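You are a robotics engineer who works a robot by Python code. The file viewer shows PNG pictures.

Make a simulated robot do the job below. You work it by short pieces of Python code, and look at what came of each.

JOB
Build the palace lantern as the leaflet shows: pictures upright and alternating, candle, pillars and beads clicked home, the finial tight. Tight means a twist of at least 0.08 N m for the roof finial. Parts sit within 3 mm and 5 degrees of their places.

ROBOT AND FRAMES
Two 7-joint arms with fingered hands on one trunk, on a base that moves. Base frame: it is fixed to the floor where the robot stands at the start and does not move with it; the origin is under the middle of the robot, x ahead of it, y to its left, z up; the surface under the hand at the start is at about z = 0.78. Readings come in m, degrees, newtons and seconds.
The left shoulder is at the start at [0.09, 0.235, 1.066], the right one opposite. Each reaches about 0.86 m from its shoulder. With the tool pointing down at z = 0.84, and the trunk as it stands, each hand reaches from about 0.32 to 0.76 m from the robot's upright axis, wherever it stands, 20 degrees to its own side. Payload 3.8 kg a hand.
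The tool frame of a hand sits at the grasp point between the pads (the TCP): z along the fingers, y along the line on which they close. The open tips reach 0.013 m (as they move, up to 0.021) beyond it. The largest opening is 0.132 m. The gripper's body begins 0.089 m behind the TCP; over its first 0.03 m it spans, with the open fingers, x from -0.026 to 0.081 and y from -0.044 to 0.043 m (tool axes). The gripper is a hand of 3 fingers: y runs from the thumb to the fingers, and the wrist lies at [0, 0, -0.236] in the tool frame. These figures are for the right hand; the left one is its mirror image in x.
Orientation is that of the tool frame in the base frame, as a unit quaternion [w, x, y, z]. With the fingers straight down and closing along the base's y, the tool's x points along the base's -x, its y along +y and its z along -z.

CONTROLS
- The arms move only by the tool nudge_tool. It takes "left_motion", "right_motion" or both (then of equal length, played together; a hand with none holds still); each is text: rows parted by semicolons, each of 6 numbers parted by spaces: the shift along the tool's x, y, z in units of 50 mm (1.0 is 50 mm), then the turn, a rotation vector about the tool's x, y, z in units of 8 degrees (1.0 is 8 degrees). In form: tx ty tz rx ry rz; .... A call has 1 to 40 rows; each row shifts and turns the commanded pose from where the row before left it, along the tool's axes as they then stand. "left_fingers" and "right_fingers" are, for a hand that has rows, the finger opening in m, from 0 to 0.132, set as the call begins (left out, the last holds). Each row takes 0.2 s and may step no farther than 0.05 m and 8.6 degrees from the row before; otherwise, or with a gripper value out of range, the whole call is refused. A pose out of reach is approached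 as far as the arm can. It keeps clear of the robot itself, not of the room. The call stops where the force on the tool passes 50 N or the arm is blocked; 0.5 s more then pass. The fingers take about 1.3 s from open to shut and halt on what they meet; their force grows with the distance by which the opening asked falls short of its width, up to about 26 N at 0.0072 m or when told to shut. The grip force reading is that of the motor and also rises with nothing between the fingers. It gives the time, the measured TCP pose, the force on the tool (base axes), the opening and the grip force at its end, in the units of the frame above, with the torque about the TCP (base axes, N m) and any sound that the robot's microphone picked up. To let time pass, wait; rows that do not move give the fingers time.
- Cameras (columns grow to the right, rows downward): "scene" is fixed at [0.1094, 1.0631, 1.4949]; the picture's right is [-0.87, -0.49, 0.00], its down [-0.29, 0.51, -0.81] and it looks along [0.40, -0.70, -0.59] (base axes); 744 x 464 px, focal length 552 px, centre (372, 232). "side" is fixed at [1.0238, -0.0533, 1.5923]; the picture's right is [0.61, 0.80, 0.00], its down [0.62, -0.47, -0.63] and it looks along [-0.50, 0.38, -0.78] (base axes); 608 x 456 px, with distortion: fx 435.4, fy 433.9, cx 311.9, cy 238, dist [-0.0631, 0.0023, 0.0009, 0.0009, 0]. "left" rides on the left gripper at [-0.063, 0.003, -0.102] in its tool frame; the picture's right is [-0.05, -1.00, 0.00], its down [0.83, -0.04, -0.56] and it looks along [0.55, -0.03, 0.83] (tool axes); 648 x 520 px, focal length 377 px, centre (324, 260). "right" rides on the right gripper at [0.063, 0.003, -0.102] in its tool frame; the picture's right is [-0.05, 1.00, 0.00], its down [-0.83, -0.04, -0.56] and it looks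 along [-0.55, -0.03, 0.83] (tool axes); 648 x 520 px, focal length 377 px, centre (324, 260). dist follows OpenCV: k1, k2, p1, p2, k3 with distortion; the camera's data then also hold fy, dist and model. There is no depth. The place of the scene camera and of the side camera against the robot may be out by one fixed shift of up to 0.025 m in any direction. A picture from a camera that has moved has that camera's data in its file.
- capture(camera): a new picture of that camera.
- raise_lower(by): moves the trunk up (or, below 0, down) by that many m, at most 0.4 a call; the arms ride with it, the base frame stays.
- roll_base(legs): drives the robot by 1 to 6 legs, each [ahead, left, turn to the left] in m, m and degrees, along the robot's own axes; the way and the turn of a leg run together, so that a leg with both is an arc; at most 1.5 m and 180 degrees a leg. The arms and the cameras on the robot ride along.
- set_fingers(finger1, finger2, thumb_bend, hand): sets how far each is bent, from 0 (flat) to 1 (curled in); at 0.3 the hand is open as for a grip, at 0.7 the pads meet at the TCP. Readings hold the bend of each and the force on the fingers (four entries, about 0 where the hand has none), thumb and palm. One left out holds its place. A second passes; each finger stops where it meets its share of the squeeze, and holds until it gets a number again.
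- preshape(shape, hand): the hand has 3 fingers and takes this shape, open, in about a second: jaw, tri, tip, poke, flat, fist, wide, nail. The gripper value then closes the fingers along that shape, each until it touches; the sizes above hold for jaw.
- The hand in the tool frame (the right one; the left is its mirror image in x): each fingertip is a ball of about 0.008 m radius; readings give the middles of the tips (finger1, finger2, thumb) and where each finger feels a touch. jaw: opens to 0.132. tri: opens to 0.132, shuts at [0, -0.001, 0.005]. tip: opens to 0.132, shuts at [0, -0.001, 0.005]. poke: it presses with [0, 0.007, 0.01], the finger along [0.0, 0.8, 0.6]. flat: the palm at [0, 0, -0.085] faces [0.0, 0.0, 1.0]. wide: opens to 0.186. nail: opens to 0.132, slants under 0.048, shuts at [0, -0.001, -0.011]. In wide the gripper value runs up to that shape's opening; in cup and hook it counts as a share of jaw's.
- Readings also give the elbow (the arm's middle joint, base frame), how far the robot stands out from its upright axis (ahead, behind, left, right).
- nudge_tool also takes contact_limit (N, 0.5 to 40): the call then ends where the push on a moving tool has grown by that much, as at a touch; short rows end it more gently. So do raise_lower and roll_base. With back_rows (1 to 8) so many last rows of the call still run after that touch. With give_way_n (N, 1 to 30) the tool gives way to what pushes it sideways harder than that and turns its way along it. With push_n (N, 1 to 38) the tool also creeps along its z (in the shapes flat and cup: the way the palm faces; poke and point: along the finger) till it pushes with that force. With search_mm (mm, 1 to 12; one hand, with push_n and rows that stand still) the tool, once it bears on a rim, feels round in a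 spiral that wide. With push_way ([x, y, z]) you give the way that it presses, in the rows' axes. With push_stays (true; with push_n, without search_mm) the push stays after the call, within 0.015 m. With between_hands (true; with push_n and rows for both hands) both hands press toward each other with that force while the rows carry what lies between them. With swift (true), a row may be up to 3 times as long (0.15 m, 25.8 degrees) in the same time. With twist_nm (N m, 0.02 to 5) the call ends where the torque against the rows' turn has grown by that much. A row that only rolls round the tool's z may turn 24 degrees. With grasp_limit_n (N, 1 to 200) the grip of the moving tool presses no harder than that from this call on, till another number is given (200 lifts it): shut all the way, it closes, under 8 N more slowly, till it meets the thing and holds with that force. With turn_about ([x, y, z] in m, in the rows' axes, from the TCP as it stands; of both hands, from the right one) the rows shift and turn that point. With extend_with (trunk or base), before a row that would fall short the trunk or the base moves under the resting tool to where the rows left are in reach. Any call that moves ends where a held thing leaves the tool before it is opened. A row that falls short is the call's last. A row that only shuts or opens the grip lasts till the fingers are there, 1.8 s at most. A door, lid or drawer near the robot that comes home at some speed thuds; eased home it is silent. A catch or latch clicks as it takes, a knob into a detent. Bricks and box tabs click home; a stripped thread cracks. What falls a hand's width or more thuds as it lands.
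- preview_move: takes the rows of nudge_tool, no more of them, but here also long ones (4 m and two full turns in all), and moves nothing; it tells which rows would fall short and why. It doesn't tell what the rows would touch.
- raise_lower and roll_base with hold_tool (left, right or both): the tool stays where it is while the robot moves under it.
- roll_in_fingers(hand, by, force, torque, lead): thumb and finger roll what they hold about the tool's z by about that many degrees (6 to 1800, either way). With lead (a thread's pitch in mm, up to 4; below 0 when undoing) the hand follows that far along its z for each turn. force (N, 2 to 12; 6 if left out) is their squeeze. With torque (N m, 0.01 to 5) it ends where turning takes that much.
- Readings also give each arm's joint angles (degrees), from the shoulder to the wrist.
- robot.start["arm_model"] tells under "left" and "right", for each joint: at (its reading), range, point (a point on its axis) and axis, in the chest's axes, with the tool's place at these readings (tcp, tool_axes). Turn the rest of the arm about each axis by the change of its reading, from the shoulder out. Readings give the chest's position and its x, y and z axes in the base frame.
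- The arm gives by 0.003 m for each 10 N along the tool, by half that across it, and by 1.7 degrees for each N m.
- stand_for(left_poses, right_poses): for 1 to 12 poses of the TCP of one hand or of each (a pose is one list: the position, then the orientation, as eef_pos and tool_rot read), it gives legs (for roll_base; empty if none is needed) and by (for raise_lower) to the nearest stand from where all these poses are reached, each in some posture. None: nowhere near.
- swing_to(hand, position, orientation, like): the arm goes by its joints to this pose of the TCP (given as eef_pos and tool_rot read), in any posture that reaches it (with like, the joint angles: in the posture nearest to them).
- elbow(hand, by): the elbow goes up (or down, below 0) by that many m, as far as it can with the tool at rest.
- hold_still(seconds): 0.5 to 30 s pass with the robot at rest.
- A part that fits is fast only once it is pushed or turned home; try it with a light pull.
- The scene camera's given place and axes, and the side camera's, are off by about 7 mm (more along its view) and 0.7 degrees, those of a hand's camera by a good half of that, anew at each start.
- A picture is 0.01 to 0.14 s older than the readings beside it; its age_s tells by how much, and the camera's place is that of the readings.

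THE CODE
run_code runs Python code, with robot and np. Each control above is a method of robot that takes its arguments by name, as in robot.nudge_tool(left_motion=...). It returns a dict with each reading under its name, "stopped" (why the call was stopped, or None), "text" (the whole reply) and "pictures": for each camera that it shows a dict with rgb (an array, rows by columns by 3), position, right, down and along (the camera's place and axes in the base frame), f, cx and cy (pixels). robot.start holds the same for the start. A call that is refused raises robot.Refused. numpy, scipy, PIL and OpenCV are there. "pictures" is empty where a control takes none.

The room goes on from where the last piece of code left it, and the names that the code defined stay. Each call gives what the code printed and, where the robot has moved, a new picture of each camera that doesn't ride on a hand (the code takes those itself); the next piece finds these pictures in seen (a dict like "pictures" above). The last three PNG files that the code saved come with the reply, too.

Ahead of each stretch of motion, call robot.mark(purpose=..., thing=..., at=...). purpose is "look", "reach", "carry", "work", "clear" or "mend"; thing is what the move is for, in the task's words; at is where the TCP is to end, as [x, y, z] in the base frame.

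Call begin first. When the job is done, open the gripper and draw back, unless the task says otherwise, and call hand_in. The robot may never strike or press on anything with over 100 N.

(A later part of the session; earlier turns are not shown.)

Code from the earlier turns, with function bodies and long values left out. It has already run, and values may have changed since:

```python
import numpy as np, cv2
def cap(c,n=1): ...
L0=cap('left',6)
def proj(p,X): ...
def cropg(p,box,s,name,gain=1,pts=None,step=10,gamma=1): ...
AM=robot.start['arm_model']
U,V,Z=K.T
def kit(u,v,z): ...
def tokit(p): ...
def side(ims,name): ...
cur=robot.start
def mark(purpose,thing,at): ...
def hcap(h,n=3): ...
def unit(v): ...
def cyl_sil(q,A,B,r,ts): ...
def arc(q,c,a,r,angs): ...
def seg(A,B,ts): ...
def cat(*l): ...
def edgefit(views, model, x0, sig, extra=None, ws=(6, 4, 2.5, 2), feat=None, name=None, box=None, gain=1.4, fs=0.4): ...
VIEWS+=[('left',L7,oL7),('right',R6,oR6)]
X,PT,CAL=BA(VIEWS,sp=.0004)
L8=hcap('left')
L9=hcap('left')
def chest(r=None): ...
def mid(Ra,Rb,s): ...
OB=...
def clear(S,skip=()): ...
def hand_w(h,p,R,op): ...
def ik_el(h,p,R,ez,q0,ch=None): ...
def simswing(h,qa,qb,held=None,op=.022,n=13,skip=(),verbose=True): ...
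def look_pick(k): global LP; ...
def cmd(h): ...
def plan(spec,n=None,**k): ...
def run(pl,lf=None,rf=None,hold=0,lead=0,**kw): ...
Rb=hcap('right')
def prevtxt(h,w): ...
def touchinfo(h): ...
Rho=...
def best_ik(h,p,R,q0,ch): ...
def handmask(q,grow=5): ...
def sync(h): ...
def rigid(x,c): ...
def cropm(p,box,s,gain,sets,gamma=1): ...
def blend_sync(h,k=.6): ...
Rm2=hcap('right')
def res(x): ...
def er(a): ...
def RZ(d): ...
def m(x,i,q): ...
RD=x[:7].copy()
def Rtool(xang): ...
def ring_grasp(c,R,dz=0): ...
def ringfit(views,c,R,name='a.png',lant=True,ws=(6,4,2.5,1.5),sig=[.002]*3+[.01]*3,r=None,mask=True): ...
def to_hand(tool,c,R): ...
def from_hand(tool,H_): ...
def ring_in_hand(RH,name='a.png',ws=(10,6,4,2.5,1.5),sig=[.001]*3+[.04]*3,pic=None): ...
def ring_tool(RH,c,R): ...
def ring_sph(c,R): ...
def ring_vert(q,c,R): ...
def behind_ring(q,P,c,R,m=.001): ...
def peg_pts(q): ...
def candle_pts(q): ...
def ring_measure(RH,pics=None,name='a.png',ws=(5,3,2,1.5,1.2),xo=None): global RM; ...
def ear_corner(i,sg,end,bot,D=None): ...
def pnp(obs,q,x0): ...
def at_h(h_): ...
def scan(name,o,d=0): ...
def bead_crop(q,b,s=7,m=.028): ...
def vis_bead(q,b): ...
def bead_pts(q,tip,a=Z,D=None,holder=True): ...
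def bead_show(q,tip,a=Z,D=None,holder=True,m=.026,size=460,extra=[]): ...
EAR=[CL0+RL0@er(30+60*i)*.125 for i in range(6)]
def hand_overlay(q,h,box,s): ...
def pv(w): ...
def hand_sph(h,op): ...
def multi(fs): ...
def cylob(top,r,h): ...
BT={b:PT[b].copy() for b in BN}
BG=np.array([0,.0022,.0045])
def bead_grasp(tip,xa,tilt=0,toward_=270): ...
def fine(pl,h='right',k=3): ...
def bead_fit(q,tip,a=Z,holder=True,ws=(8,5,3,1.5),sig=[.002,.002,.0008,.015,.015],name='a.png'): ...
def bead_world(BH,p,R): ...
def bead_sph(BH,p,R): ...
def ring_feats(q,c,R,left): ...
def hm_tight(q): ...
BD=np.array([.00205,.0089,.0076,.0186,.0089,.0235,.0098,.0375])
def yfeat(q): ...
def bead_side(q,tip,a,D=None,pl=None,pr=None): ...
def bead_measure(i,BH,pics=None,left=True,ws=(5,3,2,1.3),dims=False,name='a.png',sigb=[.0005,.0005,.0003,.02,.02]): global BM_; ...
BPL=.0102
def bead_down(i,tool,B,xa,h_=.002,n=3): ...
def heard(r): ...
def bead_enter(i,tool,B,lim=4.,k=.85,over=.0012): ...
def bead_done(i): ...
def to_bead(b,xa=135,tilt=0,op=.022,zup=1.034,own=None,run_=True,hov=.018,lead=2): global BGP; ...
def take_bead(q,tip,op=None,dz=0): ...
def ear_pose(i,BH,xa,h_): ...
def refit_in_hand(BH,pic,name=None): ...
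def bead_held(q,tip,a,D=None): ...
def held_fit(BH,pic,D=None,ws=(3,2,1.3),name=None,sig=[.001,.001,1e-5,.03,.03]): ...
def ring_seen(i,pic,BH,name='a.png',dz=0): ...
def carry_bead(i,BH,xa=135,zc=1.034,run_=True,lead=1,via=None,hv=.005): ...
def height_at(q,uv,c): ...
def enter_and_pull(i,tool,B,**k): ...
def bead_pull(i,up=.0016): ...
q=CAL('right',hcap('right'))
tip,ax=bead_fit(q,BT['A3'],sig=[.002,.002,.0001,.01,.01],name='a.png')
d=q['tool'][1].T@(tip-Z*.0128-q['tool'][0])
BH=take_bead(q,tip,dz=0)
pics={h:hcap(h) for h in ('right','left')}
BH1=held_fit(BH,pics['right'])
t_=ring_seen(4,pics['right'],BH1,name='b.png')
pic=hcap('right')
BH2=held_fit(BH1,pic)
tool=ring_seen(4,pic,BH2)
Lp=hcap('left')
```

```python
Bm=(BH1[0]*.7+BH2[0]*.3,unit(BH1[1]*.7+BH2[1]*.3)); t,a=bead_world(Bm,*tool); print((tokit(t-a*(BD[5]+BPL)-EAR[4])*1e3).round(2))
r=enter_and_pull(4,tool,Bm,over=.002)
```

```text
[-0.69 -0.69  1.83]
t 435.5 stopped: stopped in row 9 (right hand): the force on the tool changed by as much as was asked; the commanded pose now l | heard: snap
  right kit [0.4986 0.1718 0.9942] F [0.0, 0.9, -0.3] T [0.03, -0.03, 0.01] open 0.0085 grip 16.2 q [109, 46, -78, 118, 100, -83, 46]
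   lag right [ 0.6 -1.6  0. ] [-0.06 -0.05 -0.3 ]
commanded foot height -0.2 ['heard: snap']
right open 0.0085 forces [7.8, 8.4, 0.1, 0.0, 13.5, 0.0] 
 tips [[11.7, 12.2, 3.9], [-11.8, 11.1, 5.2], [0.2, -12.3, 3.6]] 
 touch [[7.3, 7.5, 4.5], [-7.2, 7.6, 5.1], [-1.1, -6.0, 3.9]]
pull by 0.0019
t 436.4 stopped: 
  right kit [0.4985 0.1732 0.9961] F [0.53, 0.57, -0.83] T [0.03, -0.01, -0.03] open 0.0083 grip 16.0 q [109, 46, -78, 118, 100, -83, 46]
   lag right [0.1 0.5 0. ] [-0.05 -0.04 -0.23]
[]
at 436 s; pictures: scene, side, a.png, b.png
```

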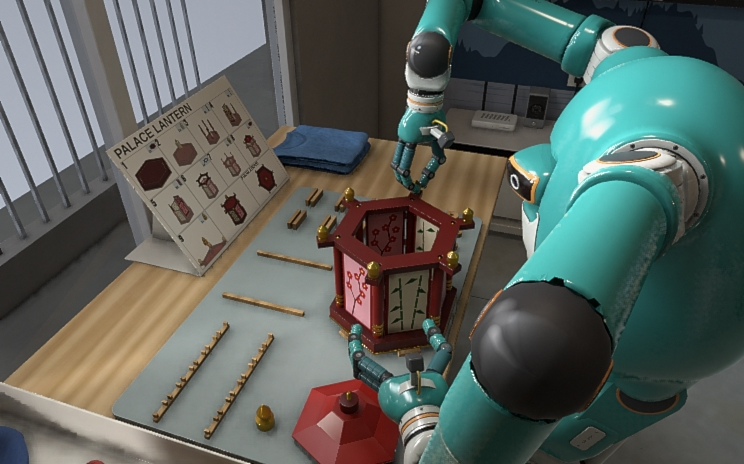

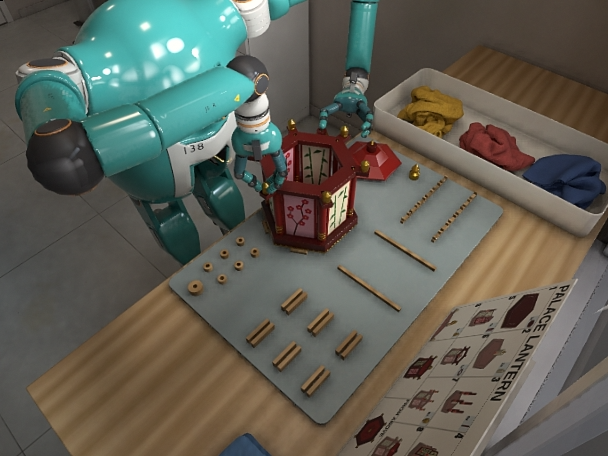

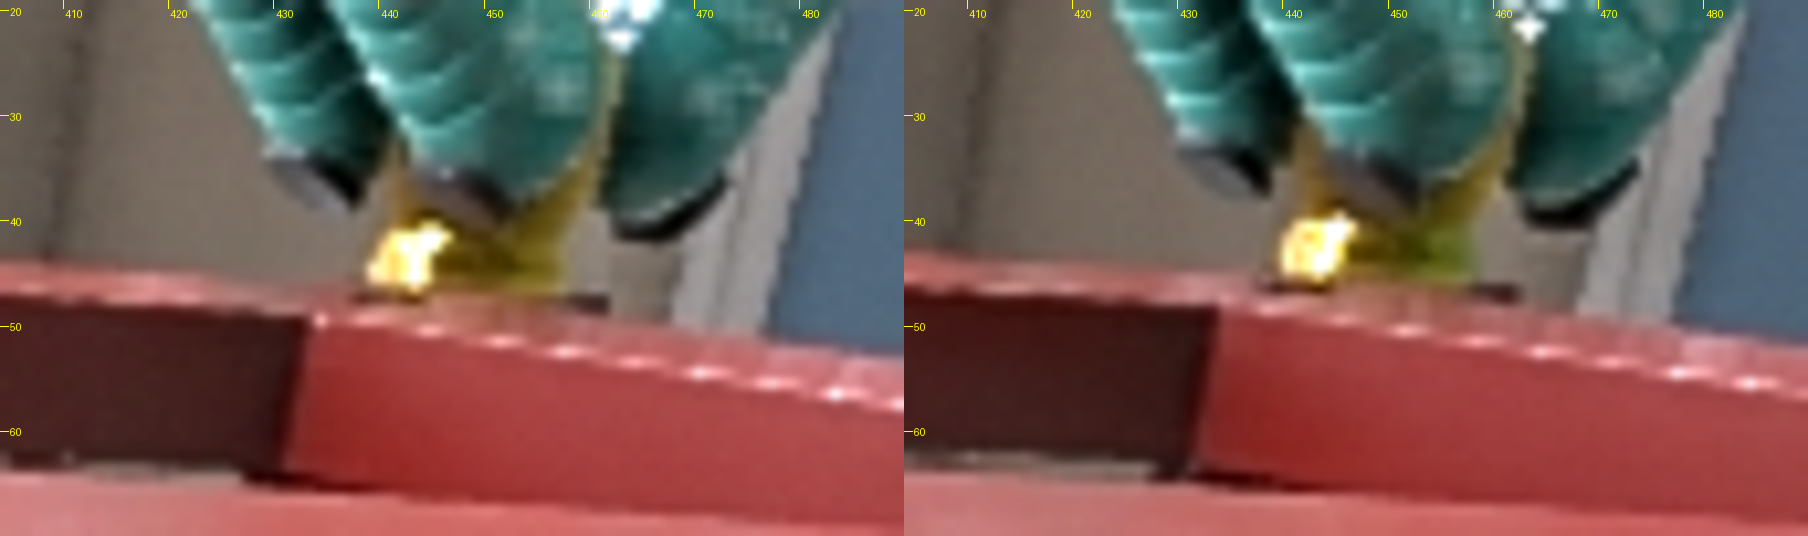

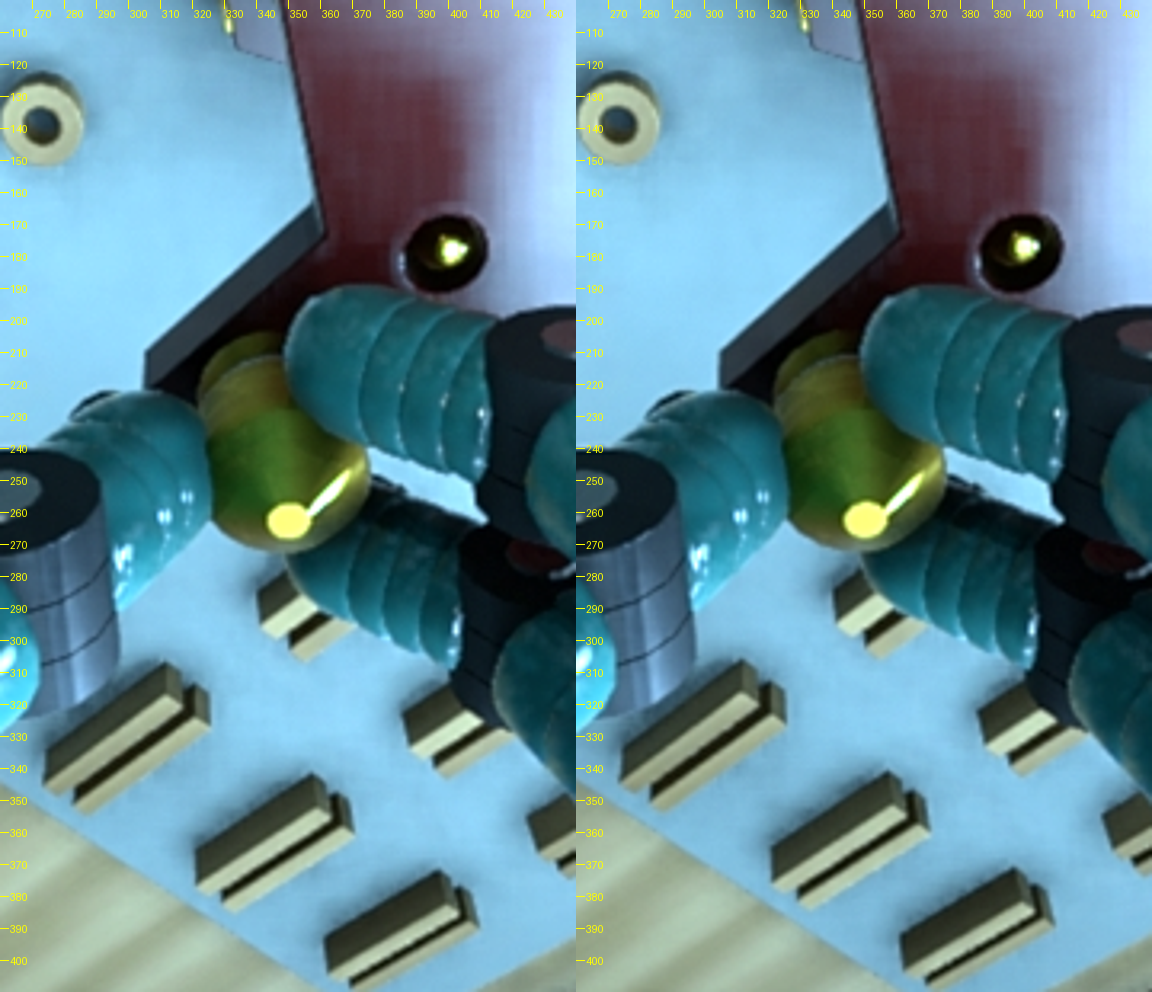

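```python
bead_done(4)
for k in ('k0','k1','k2','k5','stud','fin'): print(k,tokit(PT[k]).round(4))
RFC=np.r_[PT['stud'][:2],.82]
def find_views(c,dmax):
    out={}
    def scan(name,o,d=0):
        if isinstance(o,dict) and 'rgb' in o and 'position' in o:
            w=c-o['position']
            if w@o['along']>0 and np.linalg.norm(w)<dmax and id(o['rgb']) not in out:
                uv=proj(o,c[None])[0]; H,W=o['rgb'].shape[:2]
                if 0<uv[0]<W and 0<uv[1]<H: out[id(o['rgb'])]=(name,o,np.linalg.norm(w),np.degrees(np.arcsin(-w[2]/np.linalg.norm(w))),uv)
        elif d<2 and isinstance(o,dict):
            for k,v in list(o.items()): scan(f'{name}[{k!r}]',v,d+1)
        elif d<2 and isinstance(o,(list,tuple)):
            for k,v in enumerate(o): scan(f'{name}[{k}]',v,d+1)
    for k,v in list(globals().items()):
        if k not in('cands','LOG','__builtins__'): scan(k,v)
    return list(out.values())
for n_,o,d,el,uv in find_views(RFC,.65): print(n_,round(d,3),'elev',round(el),uv.round(),tokit(o['position']).round(2))
print('finial')
for n_,o,d,el,uv in find_views(PT['fin']-Z*.02,.45): print(n_,round(d,3),'elev',round(el),uv.round())
```

```text
k0 [0.497  0.4787 0.8044]
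k1 [0.5702 0.5268 0.8044]
k2 [0.5643 0.6151 0.8044]
k5 [0.4184 0.5174 0.8044]
stud [0.4919 0.5663 0.8733]
fin [0.6149 0.601  0.8396]
L0 0.429 elev 52 [ 43. 134.] [0.55 0.31 1.16]
st['pictures']['left'] 0.429 elev 52 [ 43. 134.] [0.55 0.31 1.16]
VIEWS[8][1] 0.367 elev 68 [444. 133.] [0.58 0.68 1.16]
VIEWS[9][1] 0.37 elev 21 [173. 450.] [0.82 0.46 0.95]
L8 0.377 elev 16 [182. 450.] [0.83 0.43 0.93]
L9 0.37 elev 13 [172. 474.] [0.83 0.43 0.91]
qb 0.635 elev 28 [451. 449.] [0.65 0.03 1.12]
Rb 0.631 elev 28 [446. 450.] [0.64 0.03 1.12]
Rc_ 0.649 elev 28 [197. 457.] [0.28 0.03 1.12]
Rho 0.361 elev 26 [434. 219.] [0.27 0.34 0.98]
qR_ 0.403 elev 24 [429. 199.] [0.24 0.3  0.98]
Rho2 0.361 elev 26 [435. 219.] [0.27 0.34 0.98]
Rho3 0.362 elev 26 [434. 219.] [0.26 0.34 0.98]
Rm2 0.331 elev 44 [500. 279.] [0.4  0.35 1.05]
Rm3 0.335 elev 44 [511. 278.] [0.41 0.34 1.05]
finial
VIEWS[9][1] 0.284 elev 28 [ 74. 361.]
L8 0.293 elev 21 [ 97. 352.]
L9 0.284 elev 18 [ 79. 377.]
LP 0.231 elev 28 [360. 450.]
LG 0.221 elev 24 [367. 489.]
o 0.407 elev 35 [452. 382.]
Rm2 0.405 elev 35 [443. 383.]
at 436 s; pictures: none, as the robot has not moved
```

```python
def cropc(q,c,m,size,gain=1.8,sets=[],asp=1):
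    u0=proj(q,c[None])[0]; r_=m*q['f']/((c-q['position'])@q['along']); return cropm(q,(int(u0[0]-r_),int(u0[1]-r_*asp),int(u0[0]+r_),int(u0[1]+r_*asp)),size/(2*r_),gain,sets)
RV={'L8':CAL('left',L8),'L9':CAL('left',L9),'V8':CAL('left',VIEWS[8][1]),'V9':CAL('left',VIEWS[9][1]),'Rho':CAL('right',Rho),'Rm2':CAL('right',Rm2),'L0':CAL('left',L0),'Rb':CAL('right',Rb)}
side([cropc(RV['Rho'],RFC,.105,950,asp=.7),cropc(RV['L9'],RFC,.105,950,asp=.7)],'a.png')
side([cropc(RV['V8'],RFC,.11,900),cropc(RV['Rm2'],RFC,.11,900)],'b.png')
fc=PT['fin']-Z*.022
side([cropc(CAL('left',LP),fc,.035,620),cropc(RV['L9'],fc,.035,620),cropc(RV['V9'],fc,.035,620)],'c.png')
```

```text
at 436 s; pictures: a.png, b.png, c.png
```

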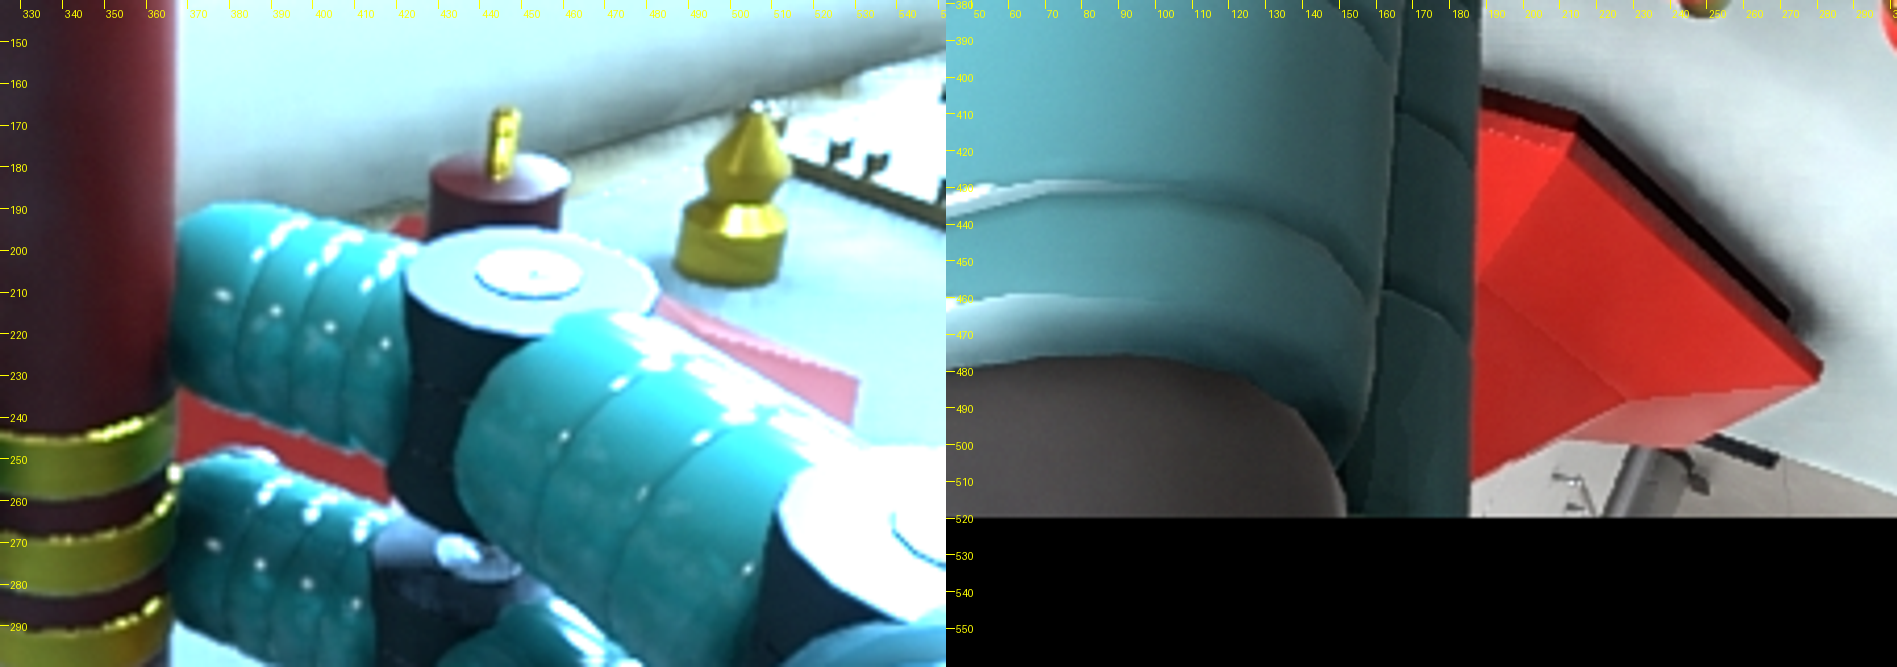

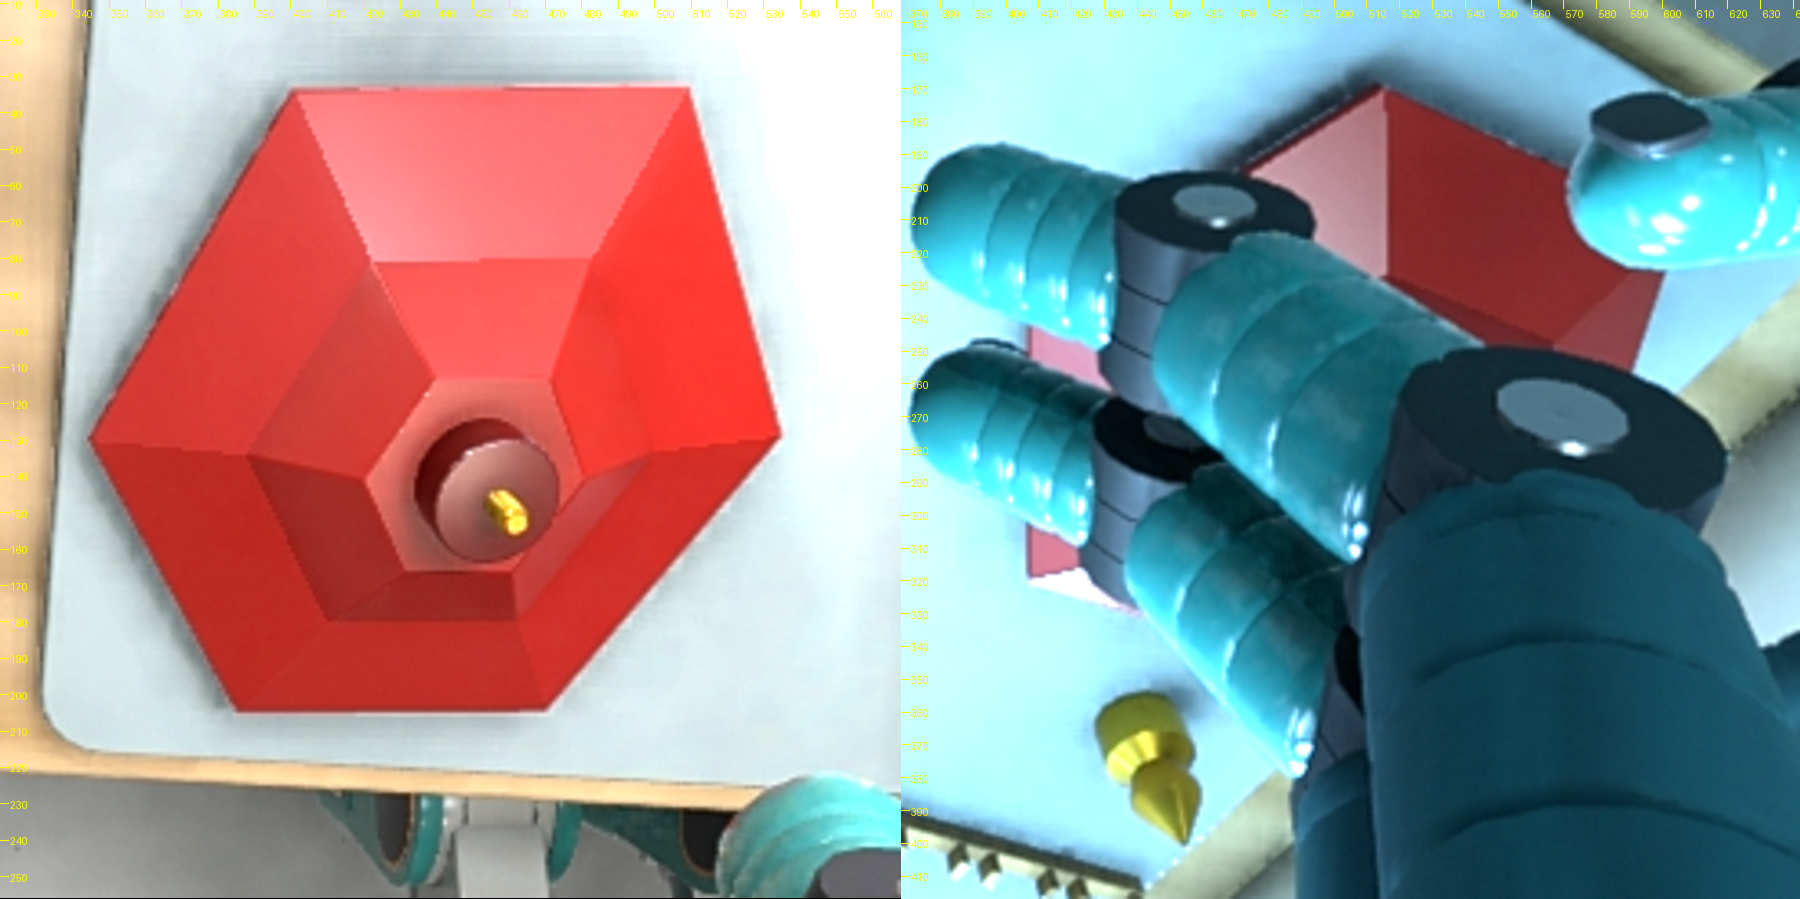

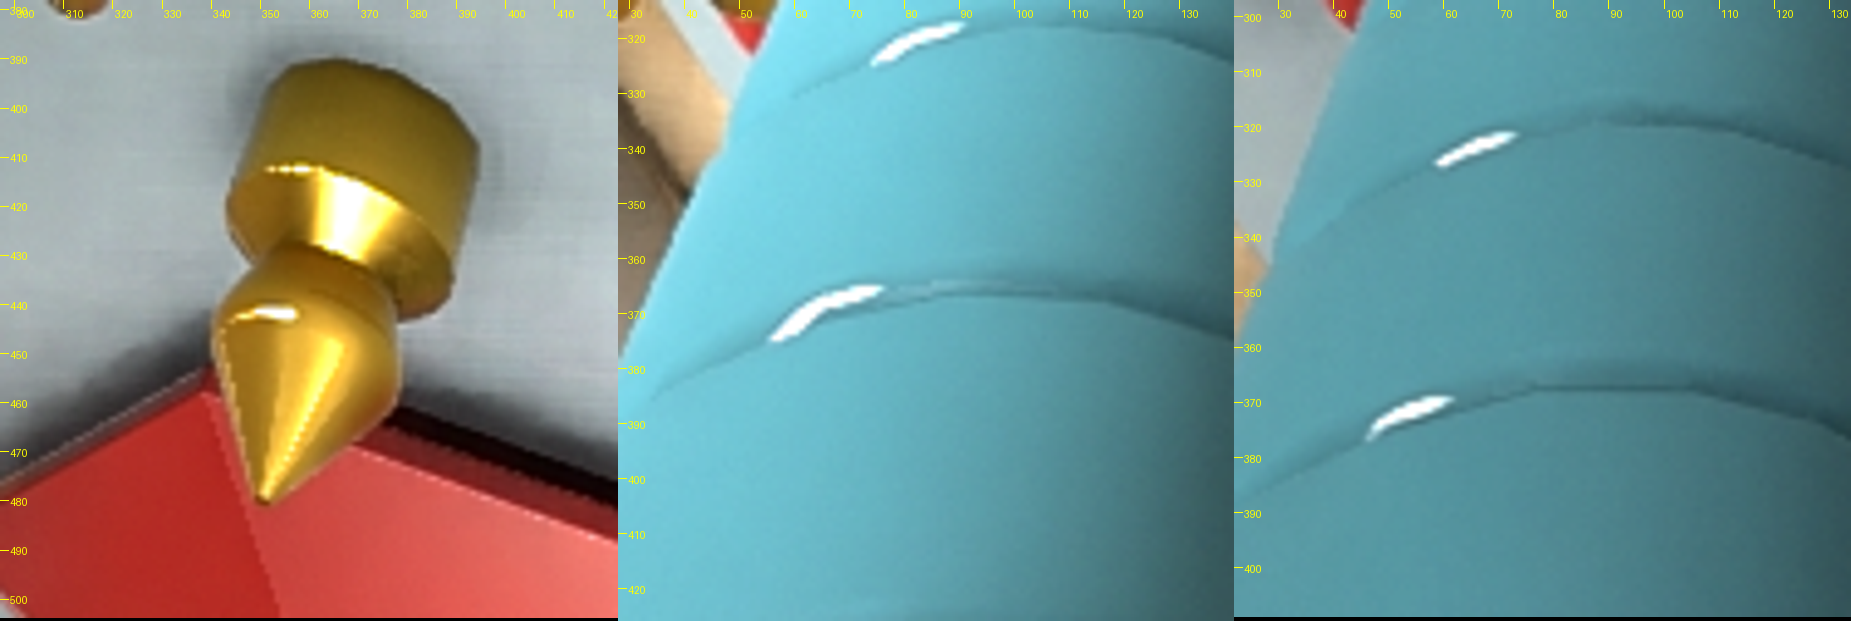

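```python
# roof frame: origin on the axis at the rim's underside, corners at 30+60i deg
# dims: rim R, rim thickness, mid R, mid z, top R, top z, knob r, knob top z, stud r, stud top z, spigot R, spigot depth
FD=np.array([.088,.004,.051,.018,.0265,.040,.0145,.058,.0028,.073,.077,.011])
def hexedges(R_,z,n=5): return cat(*[seg(er(30+60*i)*R_+Z*z,er(90+60*i)*R_+Z*z,(np.arange(n)+.5)/n*.8+.1) for i in range(6)])
def roof_solid(P,D,m=0):
    a=(P@np.array([er(60*i) for i in range(6)]).T).max(-1)/np.cos(np.pi/6); z=P[...,2]; r_=np.linalg.norm(P[...,:2],axis=-1)
    return ((z>-m)&(z<D[5]+m)&(a<np.interp(z,[0,D[1],D[3],D[5]],[D[0],D[0],D[2],D[4]])+m*2.5))|((z>0)&(z<D[7]+m)&(r_<D[6]+m))|((z>-D[11]-m)&(z<=0.001)&(a<D[10]+m))
def roof_all(q,c,R,D):
    L=[hexedges(D[0],D[1],7),hexedges(D[0],0,7),hexedges(D[2],D[3],4),hexedges(D[4],D[5],3),hexedges(D[10],-D[11],5)]
    L+=[seg(er(30+60*i)*D[0]+Z*D[1],er(30+60*i)*D[2]+Z*D[3],[.15,.4,.65,.85]) for i in range(6)]+[seg(er(30+60*i)*D[2]+Z*D[3],er(30+60*i)*D[4]+Z*D[5],[.2,.5,.8]) for i in range(6)]
    P,T=cat(*L); a=R[:,2]
    return cat((c+P@R.T,T@R.T),arc(q,c+a*D[7],a,D[6],np.arange(0,360,20)),cyl_sil(q,c+a*D[5],c+a*D[7],D[6],[.2,.5,.8]),arc(q,c+a*D[5],a,D[6],[-60,-40,-20,0,20,40,60]),cyl_sil(q,c+a*D[7],c+a*D[9],D[8],[.3,.55,.8]),arc(q,c+a*D[9],a,D[8]-.0004,[150,180,210]))
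def roof_ok(q,c,R,D,rects=(),mask=True):
    P,T=roof_all(q,c,R,D); Pl=(P-c)@R; ol=R.T@(q['position']-c); d=ol-Pl; d/=np.linalg.norm(d,axis=1)[:,None]
    ok=~roof_solid(Pl[:,None]+d[:,None]*np.arange(.0015,.15,.001)[None,:,None],D,-.0003).any(1)
    ok[42:84]&=(d[42:84]*np.repeat([er(60+60*i) for i in range(6)],7,0)).sum(1)>.25
    uv=proj(q,P); H,W=q['rgb'].shape[:2]; ok&=(uv[:,0]>4)&(uv[:,0]<W-5)&(uv[:,1]>4)&(uv[:,1]<H-5)
    if mask: q.setdefault('hm',handmask(q)); ok&=~q['hm'][np.clip(uv[:,1].astype(int),0,H-1),np.clip(uv[:,0].astype(int),0,W-1)]
    for b in rects: ok&=~((uv[:,0]>b[0])&(uv[:,0]<b[2])&(uv[:,1]>b[1])&(uv[:,1]<b[3]))
    return ok
RF0=np.r_[PT['stud'][:2],.8003]; RFR=RZ(10.8+3.6)
RV['LP']=CAL('left',LP)
VW=[RV['V8'],RV['L9'],RV['Rho'],RV['LP'],RV['L0'],RV['Rm2']]; RECT=[[],[(0,0,190,520)],[(0,196,484,520),(484,225,648,520)],[(338,385,398,484)],[],[(0,195,497,520),(497,213,550,520),(550,245,648,520),(568,0,648,230)]]
xx=np.r_[FD,np.zeros(6*len(VW))]
for ws in ((8,5,3),(3,2,1.3)):
    OKS=[roof_ok(q,RF0,RFR,xx[:12],rc) for q,rc in zip(VW,RECT)]
    def m(x,i,q): Rr,t=rigid(x[12+6*i:18+6*i],RF0+Z*.02); P,T=roof_all(q,Rr@RF0+t,Rr@RFR,x[:12]); return P[OKS[i]],T[OKS[i]]
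    xx,sd_,e=edgefit(VW,m,xx,[.002]*8+[.0005,.002,.002,.002]+([.001]*3+[.003]*3)*len(VW),ws=ws)
print((xx[:12]*1e3).round(2),(sd_[:12]*1e3).round(2),e)
for i in range(len(VW)): print((tokit(xx[12+6*i:15+6*i])*1e3).round(1),np.degrees(tokit(xx[15+6*i:18+6*i])).round(2))
ims=[cropc(q,RFC,.105,900,1.5,[(proj(q,m(xx,i,q)[0]),(0,255,0))],asp=.85) for i,q in enumerate(VW)]
side(ims[:2],'a.png'); side(ims[2:4],'b.png'); side(ims[4:],'c.png')
```

```text
[88.99  0.03 50.48 15.13 25.83 37.09 13.84 55.    3.   68.22 77.06  8.75] [0.24 0.15 0.22 0.27 0.18 0.34 0.09 0.38 0.13 0.49 2.85 1.29] 0.1368338733492514
[-1.8 -0.9  0.9] [ 0.14  0.14 -0.09]
[ 5.2 -2.1  5.4] [ 0.35  0.71 -0.28]
[0.9 0.9 0.9] [0.1  1.47 0.  ]
[ 0.6 -0.6  3.5] [0.93 0.41 0.28]
[-4.8  5.6 -2.2] [-0.02  0.74  0.62]
[1.1 4.8 0.7] [ 0.05  0.1  -0.07]
at 436 s; pictures: a.png, b.png, c.png
```

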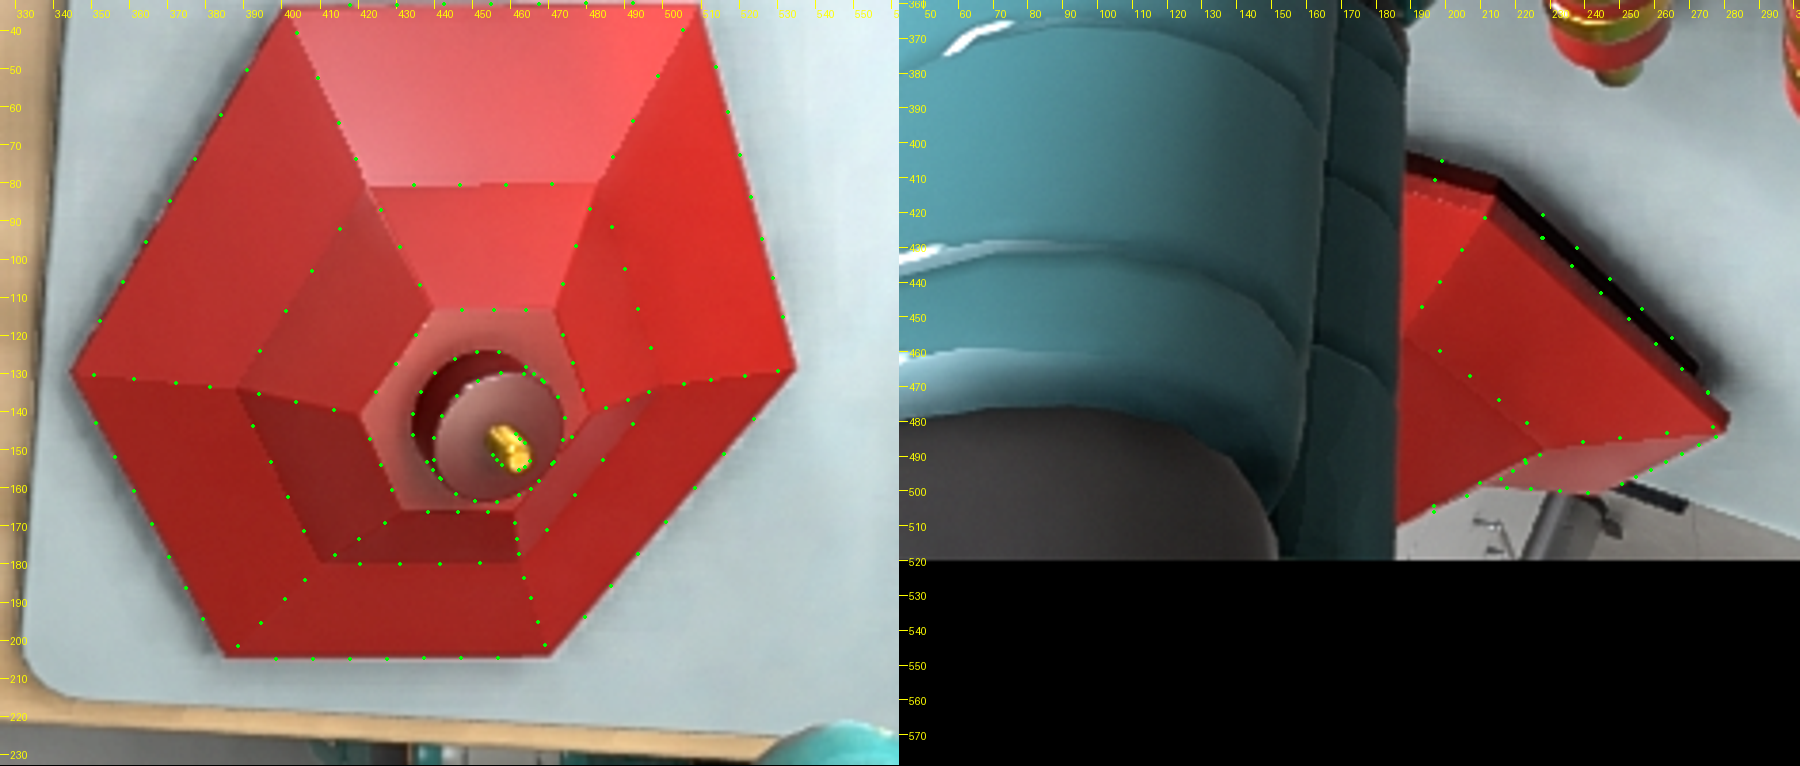

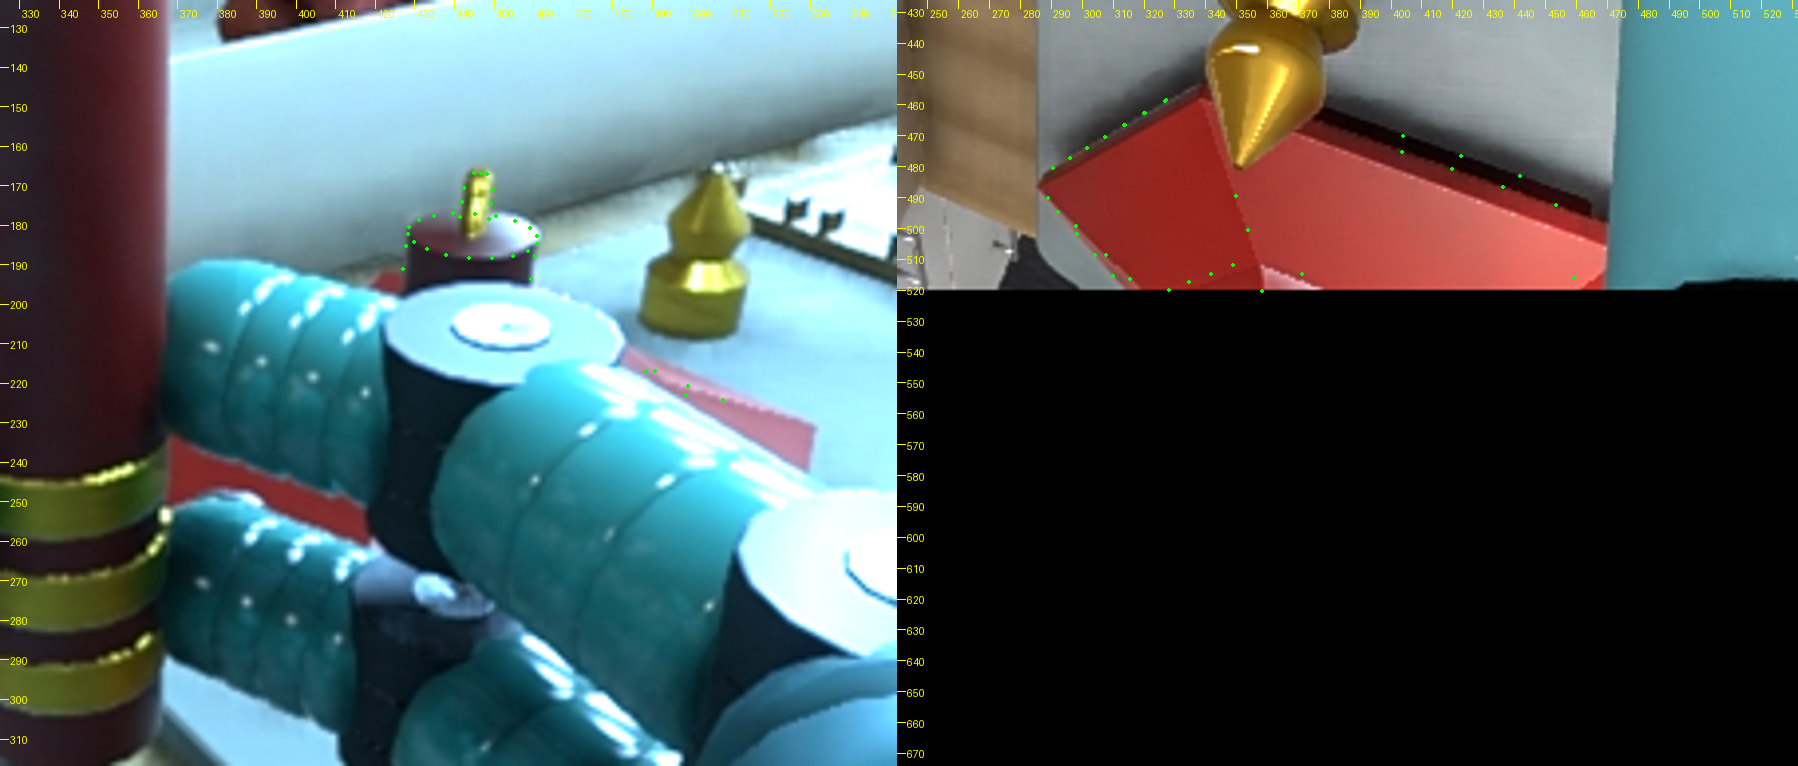

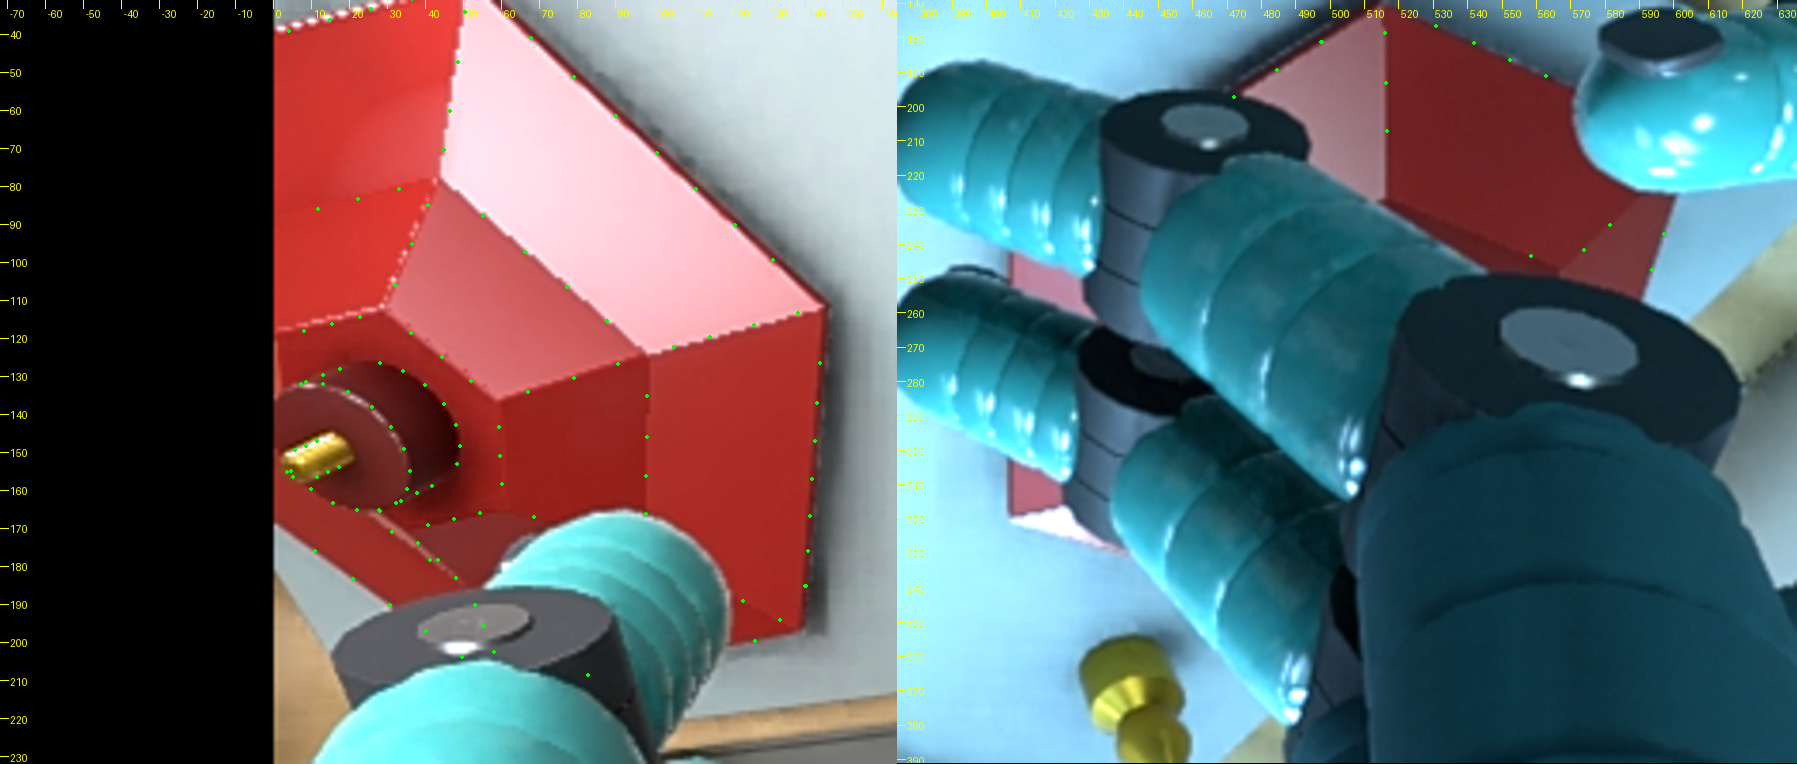

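```python
FD=np.array([.0885,.004,.0503,.0191,.0258,.0411,.01385,.059,.003,.0728,.077,.0105])
RF0=np.r_[(PT['stud']+kit(-.0012,-.0003,0))[:2],.7995]; RFR=RZ(10.8+3.5)
print(AM['left']['range'],cur['left_joint angles'])
ch=chest(); pts={'roof':kit(.491,.566,.856),'over roof':kit(.491,.566,1.0),'top':kit(.5006,.3015,1.035),'top hi':kit(.5006,.3015,1.08),'fin':kit(.615,.601,.803)}
for fam,q0 in (('q6+',[87,60,-26,110,-74,90,0]),('q6+ b',[100,40,-90,100,-74,80,0]),('q6-',[116,32,-90,94,108,-76,0])):
    print(fam)
    for nm,p in pts.items():
        q_,e,m_,P_=best_ik('left',p,Rtool(-90),q0,ch); print('  ',nm,q_.round(),round(e,1),round(m_),'elbow',tokit(P_[3]).round(2))
```

```text
[[-66.0, 170.0], [-23.0, 147.0], [-147.0, 147.0], [2.0, 144.0], [-164.0, 164.0], [-115.0, 115.0], [-172.0, 172.0]] [86.1, 96.9, -146.8, 115.2, -131.4, -72.7, -89.3]
q6+
   roof [ 34.  88. -34. 123. -98.  80.  45.] 0.0 21 elbow [0.26 0.75 1.15]
   over roof [ 55. 102. -36. 124. -76.  88.  42.] 0.0 20 elbow [0.25 0.75 1.24]
   top [101.  58. -64. 122. -76.  95.  88.] 0.0 20 elbow [0.46 0.6  1.24]
   top hi [111.  60. -69. 119. -68.  94.  85.] 0.0 21 elbow [0.45 0.59 1.29]
   fin [ 57.  74. -57.  90. -98.  76.  28.] 0.0 39 elbow [0.35 0.71 1.12]
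q6+ b
   roof [ 102.   95. -115.  124.  -93.   57.   47.] 0.0 20 elbow [0.3  0.73 1.26]
   over roof [ 127.  105. -115.  126.  -76.   79.   40.] 0.0 18 elbow [0.25 0.73 1.29]
   top [129.  61. -99. 123. -65.  72.  80.] 0.0 21 elbow [0.42 0.58 1.35]
   top hi [127.  63. -88. 120. -62.  82.  80.] 0.0 24 elbow [0.42 0.59 1.35]
   fin [ 80.  78. -92.  91. -85.  61.  29.] 0.0 53 elbow [0.37 0.7  1.18]
q6-
   roof [ 104.   95. -117.  124.   88.  -56. -133.] 0.0 20 elbow [0.3  0.73 1.26]
   over roof [  96.  105.  -81.  126.  104.  -82. -139.] 0.0 18 elbow [0.25 0.74 1.27]
   top [104.  59. -69. 122. 106. -92. -93.] 0.0 22 elbow [0.46 0.6  1.26]
   top hi [106.  58. -62. 119. 110. -98. -93.] 0.0 17 elbow [0.46 0.59 1.26]
   fin [  96.   76. -115.   90.  104.  -51. -153.] 0.0 19 elbow [0.39 0.68 1.22]
at 436 s; pictures: none, as the robot has not moved
```

```python
KG=np.array([0,.0013,.0045])   # the knob's axis at the height of the tips, in the tool frame
def roof_grasp(c,R,xa): Rt=Rtool(xa); return c+R[:,2]*(FD[5]+.0118)-Rt@KG,Rt
def roof_ob(c):
    ck=tokit(c)
    def f(P):
        r_=np.linalg.norm(P[:,:2]-ck[:2],axis=1); z=P[:,2]-ck[2]; prof=np.array([(0,.073),(.003,.073),(.003,.059),(.014,.059),(.014,.041),(.026,.041),(.05,.019),(.0885,.004),(.0885,0),(.077,-.0105),(0,-.0105)]); d=[]
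        for A,B in zip(prof[:-1],prof[1:]):
            w=np.c_[r_,z]-A; t=np.clip(w@(B-A)/((B-A)@(B-A)),0,1); d.append(np.linalg.norm(w-t[:,None]*(B-A),axis=1))
        return np.min(d,0)
    return f
OB['roof']=roof_ob(RF0)
sync('left'); pl_,Rl=cmd('left'); print(tokit(pl_))
for xa in (120,135,150):
    pg,Rg=roof_grasp(RF0,RFR,xa); ph=pg+Z*.045
    for zm in (.935,.96):
        m_=(pl_+ph)/2; m_[2]=zm
        w=[(m_,mid(Rl,Rg,.5)),(ph+Z*.03,Rg),(ph,Rg)]; print(xa,zm,prevtxt('left',w))
pg,Rg=roof_grasp(RF0,RFR,120)
for ez in (1.2,1.24,1.27):
    q2,e,m_,_=ik_el('left',pg+Z*.07,Rg,ez,[100,95,-115,124,-93,57,-100]); print(ez,q2.round(),round(e,1),simswing('left',cur['left_joint angles'],q2,op=.06,verbose=ez==1.27))
```

```text
[0.4459 0.492  0.9349]
120 0.935 (13, 'left hand would fall short: row 9, 10, 11 (row 9: joint 2, 5 at its end (1 is at the shoulder); short by 0.006 m and 7.0 degrees; another posture of the arm reaches the last pose; with extend_with the robot looks for a place from which the rows are in reach)')
120 0.96 (13, 'left hand would fall short: row 9, 10, 11 (row 9: joint 2, 5 at its end (1 is at the shoulder); short by 0.008 m and 8.0 degrees; another posture of the arm reaches the last pose; with extend_with the robot looks for a place from which the rows are in reach)')
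135 0.935 (14, 'left hand would fall short: row 10, 11, 12 (row 10: joint 2, 5 at its end (1 is at the shoulder); short by 0.007 m and 8.0 degrees; another posture of the arm reaches the last pose; with extend_with the robot looks for a place from which the rows are in reach)')
135 0.96 (14, 'left hand would fall short: row 10, 11, 12 (row 10: joint 2, 5 at its end (1 is at the shoulder); short by 0.008 m and 8.0 degrees; another posture of the arm reaches the last pose; with extend_with the robot looks for a place from which the rows are in reach)')
150 0.935 (14, 'left hand would fall short: row 10, 11, 12 (row 10: joint 2, 5 at its end (1 is at the shoulder); short by 0.007 m and 8.0 degrees; another posture of the arm reaches the last pose; with extend_with the robot looks for a place from which the rows are in reach)')
150 0.96 (14, 'left hand would fall short: row 10, 11, 12 (row 10: joint 2, 5 at its end (1 is at the shoulder); short by 0.008 m and 8.0 degrees; another posture of the arm reaches the last pose; with extend_with the robot looks for a place from which the rows are in reach)')
1.2 [  41.   96.  -32.  126.  -87.   83. -106.] 0.0 (-5, 'roof')
1.24 [  68.  101.  -64.  127.  -85.   75. -106.] 0.0 (9, 'roof')
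0.00 [0.447 0.492 0.935] [(42, 'tray'), (43, 'tray')]
0.08 [0.479 0.489 0.914] [(27, 'roof'), (44, 'tray')]
0.17 [0.508 0.491 0.896] [(22, 'roof'), (56, 'tray')]
0.25 [0.532 0.495 0.881] [(23, 'roof'), (74, 'tray')]
0.33 [0.551 0.502 0.871] [(18, 'roof'), (93, 'tray')]
0.42 [0.564 0.51  0.864] [(23, 'roof'), (114, 'tray')]
0.50 [0.57  0.519 0.861] [(31, 'finial'), (134, 'roof')]
0.58 [0.57  0.527 0.861] [(28, 'finial'), (147, 'roof')]
0.67 [0.564 0.535 0.866] [(28, 'finial'), (151, 'bead1')]
0.75 [0.552 0.542 0.875] [(31, 'roof'), (150, 'bead1')]
0.83 [0.535 0.55  0.888] [(26, 'roof'), (154, 'bead1')]
0.92 [0.514 0.557 0.905] [(30, 'roof'), (161, 'bead1')]
1.00 [0.49  0.565 0.927] [(53, 'roof'), (171, 'bead1')]
1.27 [ 106.  102. -106.  127.  -84.   68. -107.] 0.0 (18, 'roof')
at 436 s; pictures: scene, side
```

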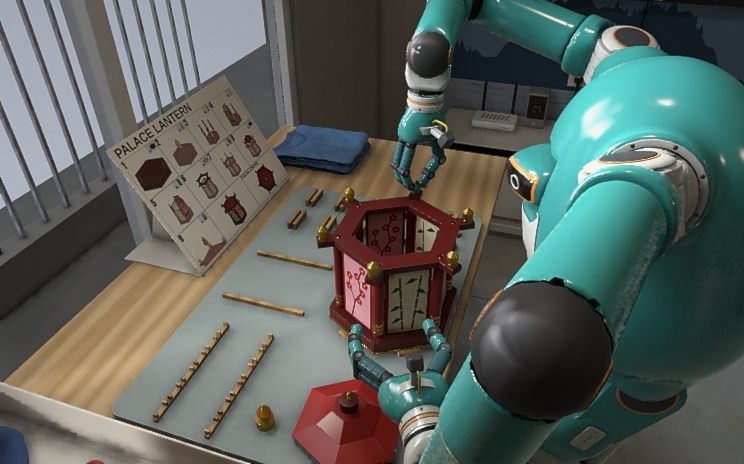

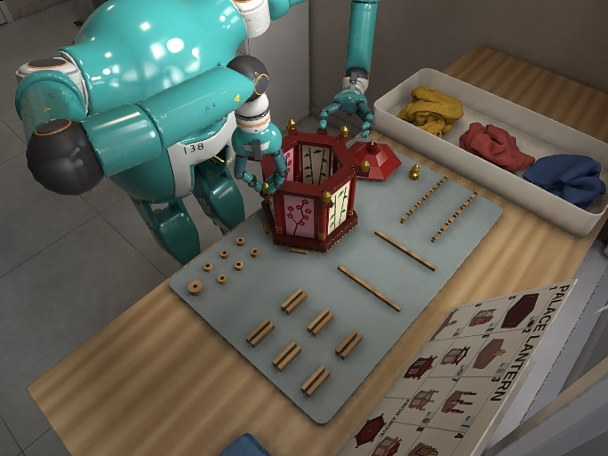

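```python
blend_sync('right'); pc,Rc=cmd('right'); pk=kit(.47,.03,1.045)
w=[(np.r_[pc[:2],1.016],Rc,.03),(np.r_[pc[:2],1.036],Rc,.03),(pk,Rc)]
print(prevtxt('right',w)); pl=plan({'right':w},blend=.03); print([clear(hand_w('right',*a,.03)) for a in fine(pl)][:9])
mark('clear','bead',pk); r=run(pl,rf=.03,lead=2)
LF2=hcap('left',5); SD2=CAL('side',cap('side',8)); SC2=CAL('scene',cap('scene',8))
cropg(LF2,(185,0,645,360),3,'a.png',1.7); cropg(SD2,(235,105,385,260),7,'b.png',1.4); cropg(SC2,(305,175,490,360),6,'c.png',1.4)
```

```text
(6, 'every row is in reach')
[(5, 'bead4'), (6, 'bead4'), (9, 'bead4'), (11, 'bead4'), (16, 'bead4'), (23, 'bead4'), (23, 'bead4'), (27, 'bead4'), (37, 'bead4')]
t 439.2 stopped: 
  right kit [0.4705 0.0292 1.0452] F [-0.5, 0.3, 1.7] T [0.0, -0.01, -0.02] open 0.0305 grip 0.1 q [106, 76, -70, 134, 109, -87, 33]
   lag right [ 0.5 -0.8  0.2] [ 0.07 -0.08 -0.16]
at 439 s; pictures: scene, side, a.png, b.png, c.png
```

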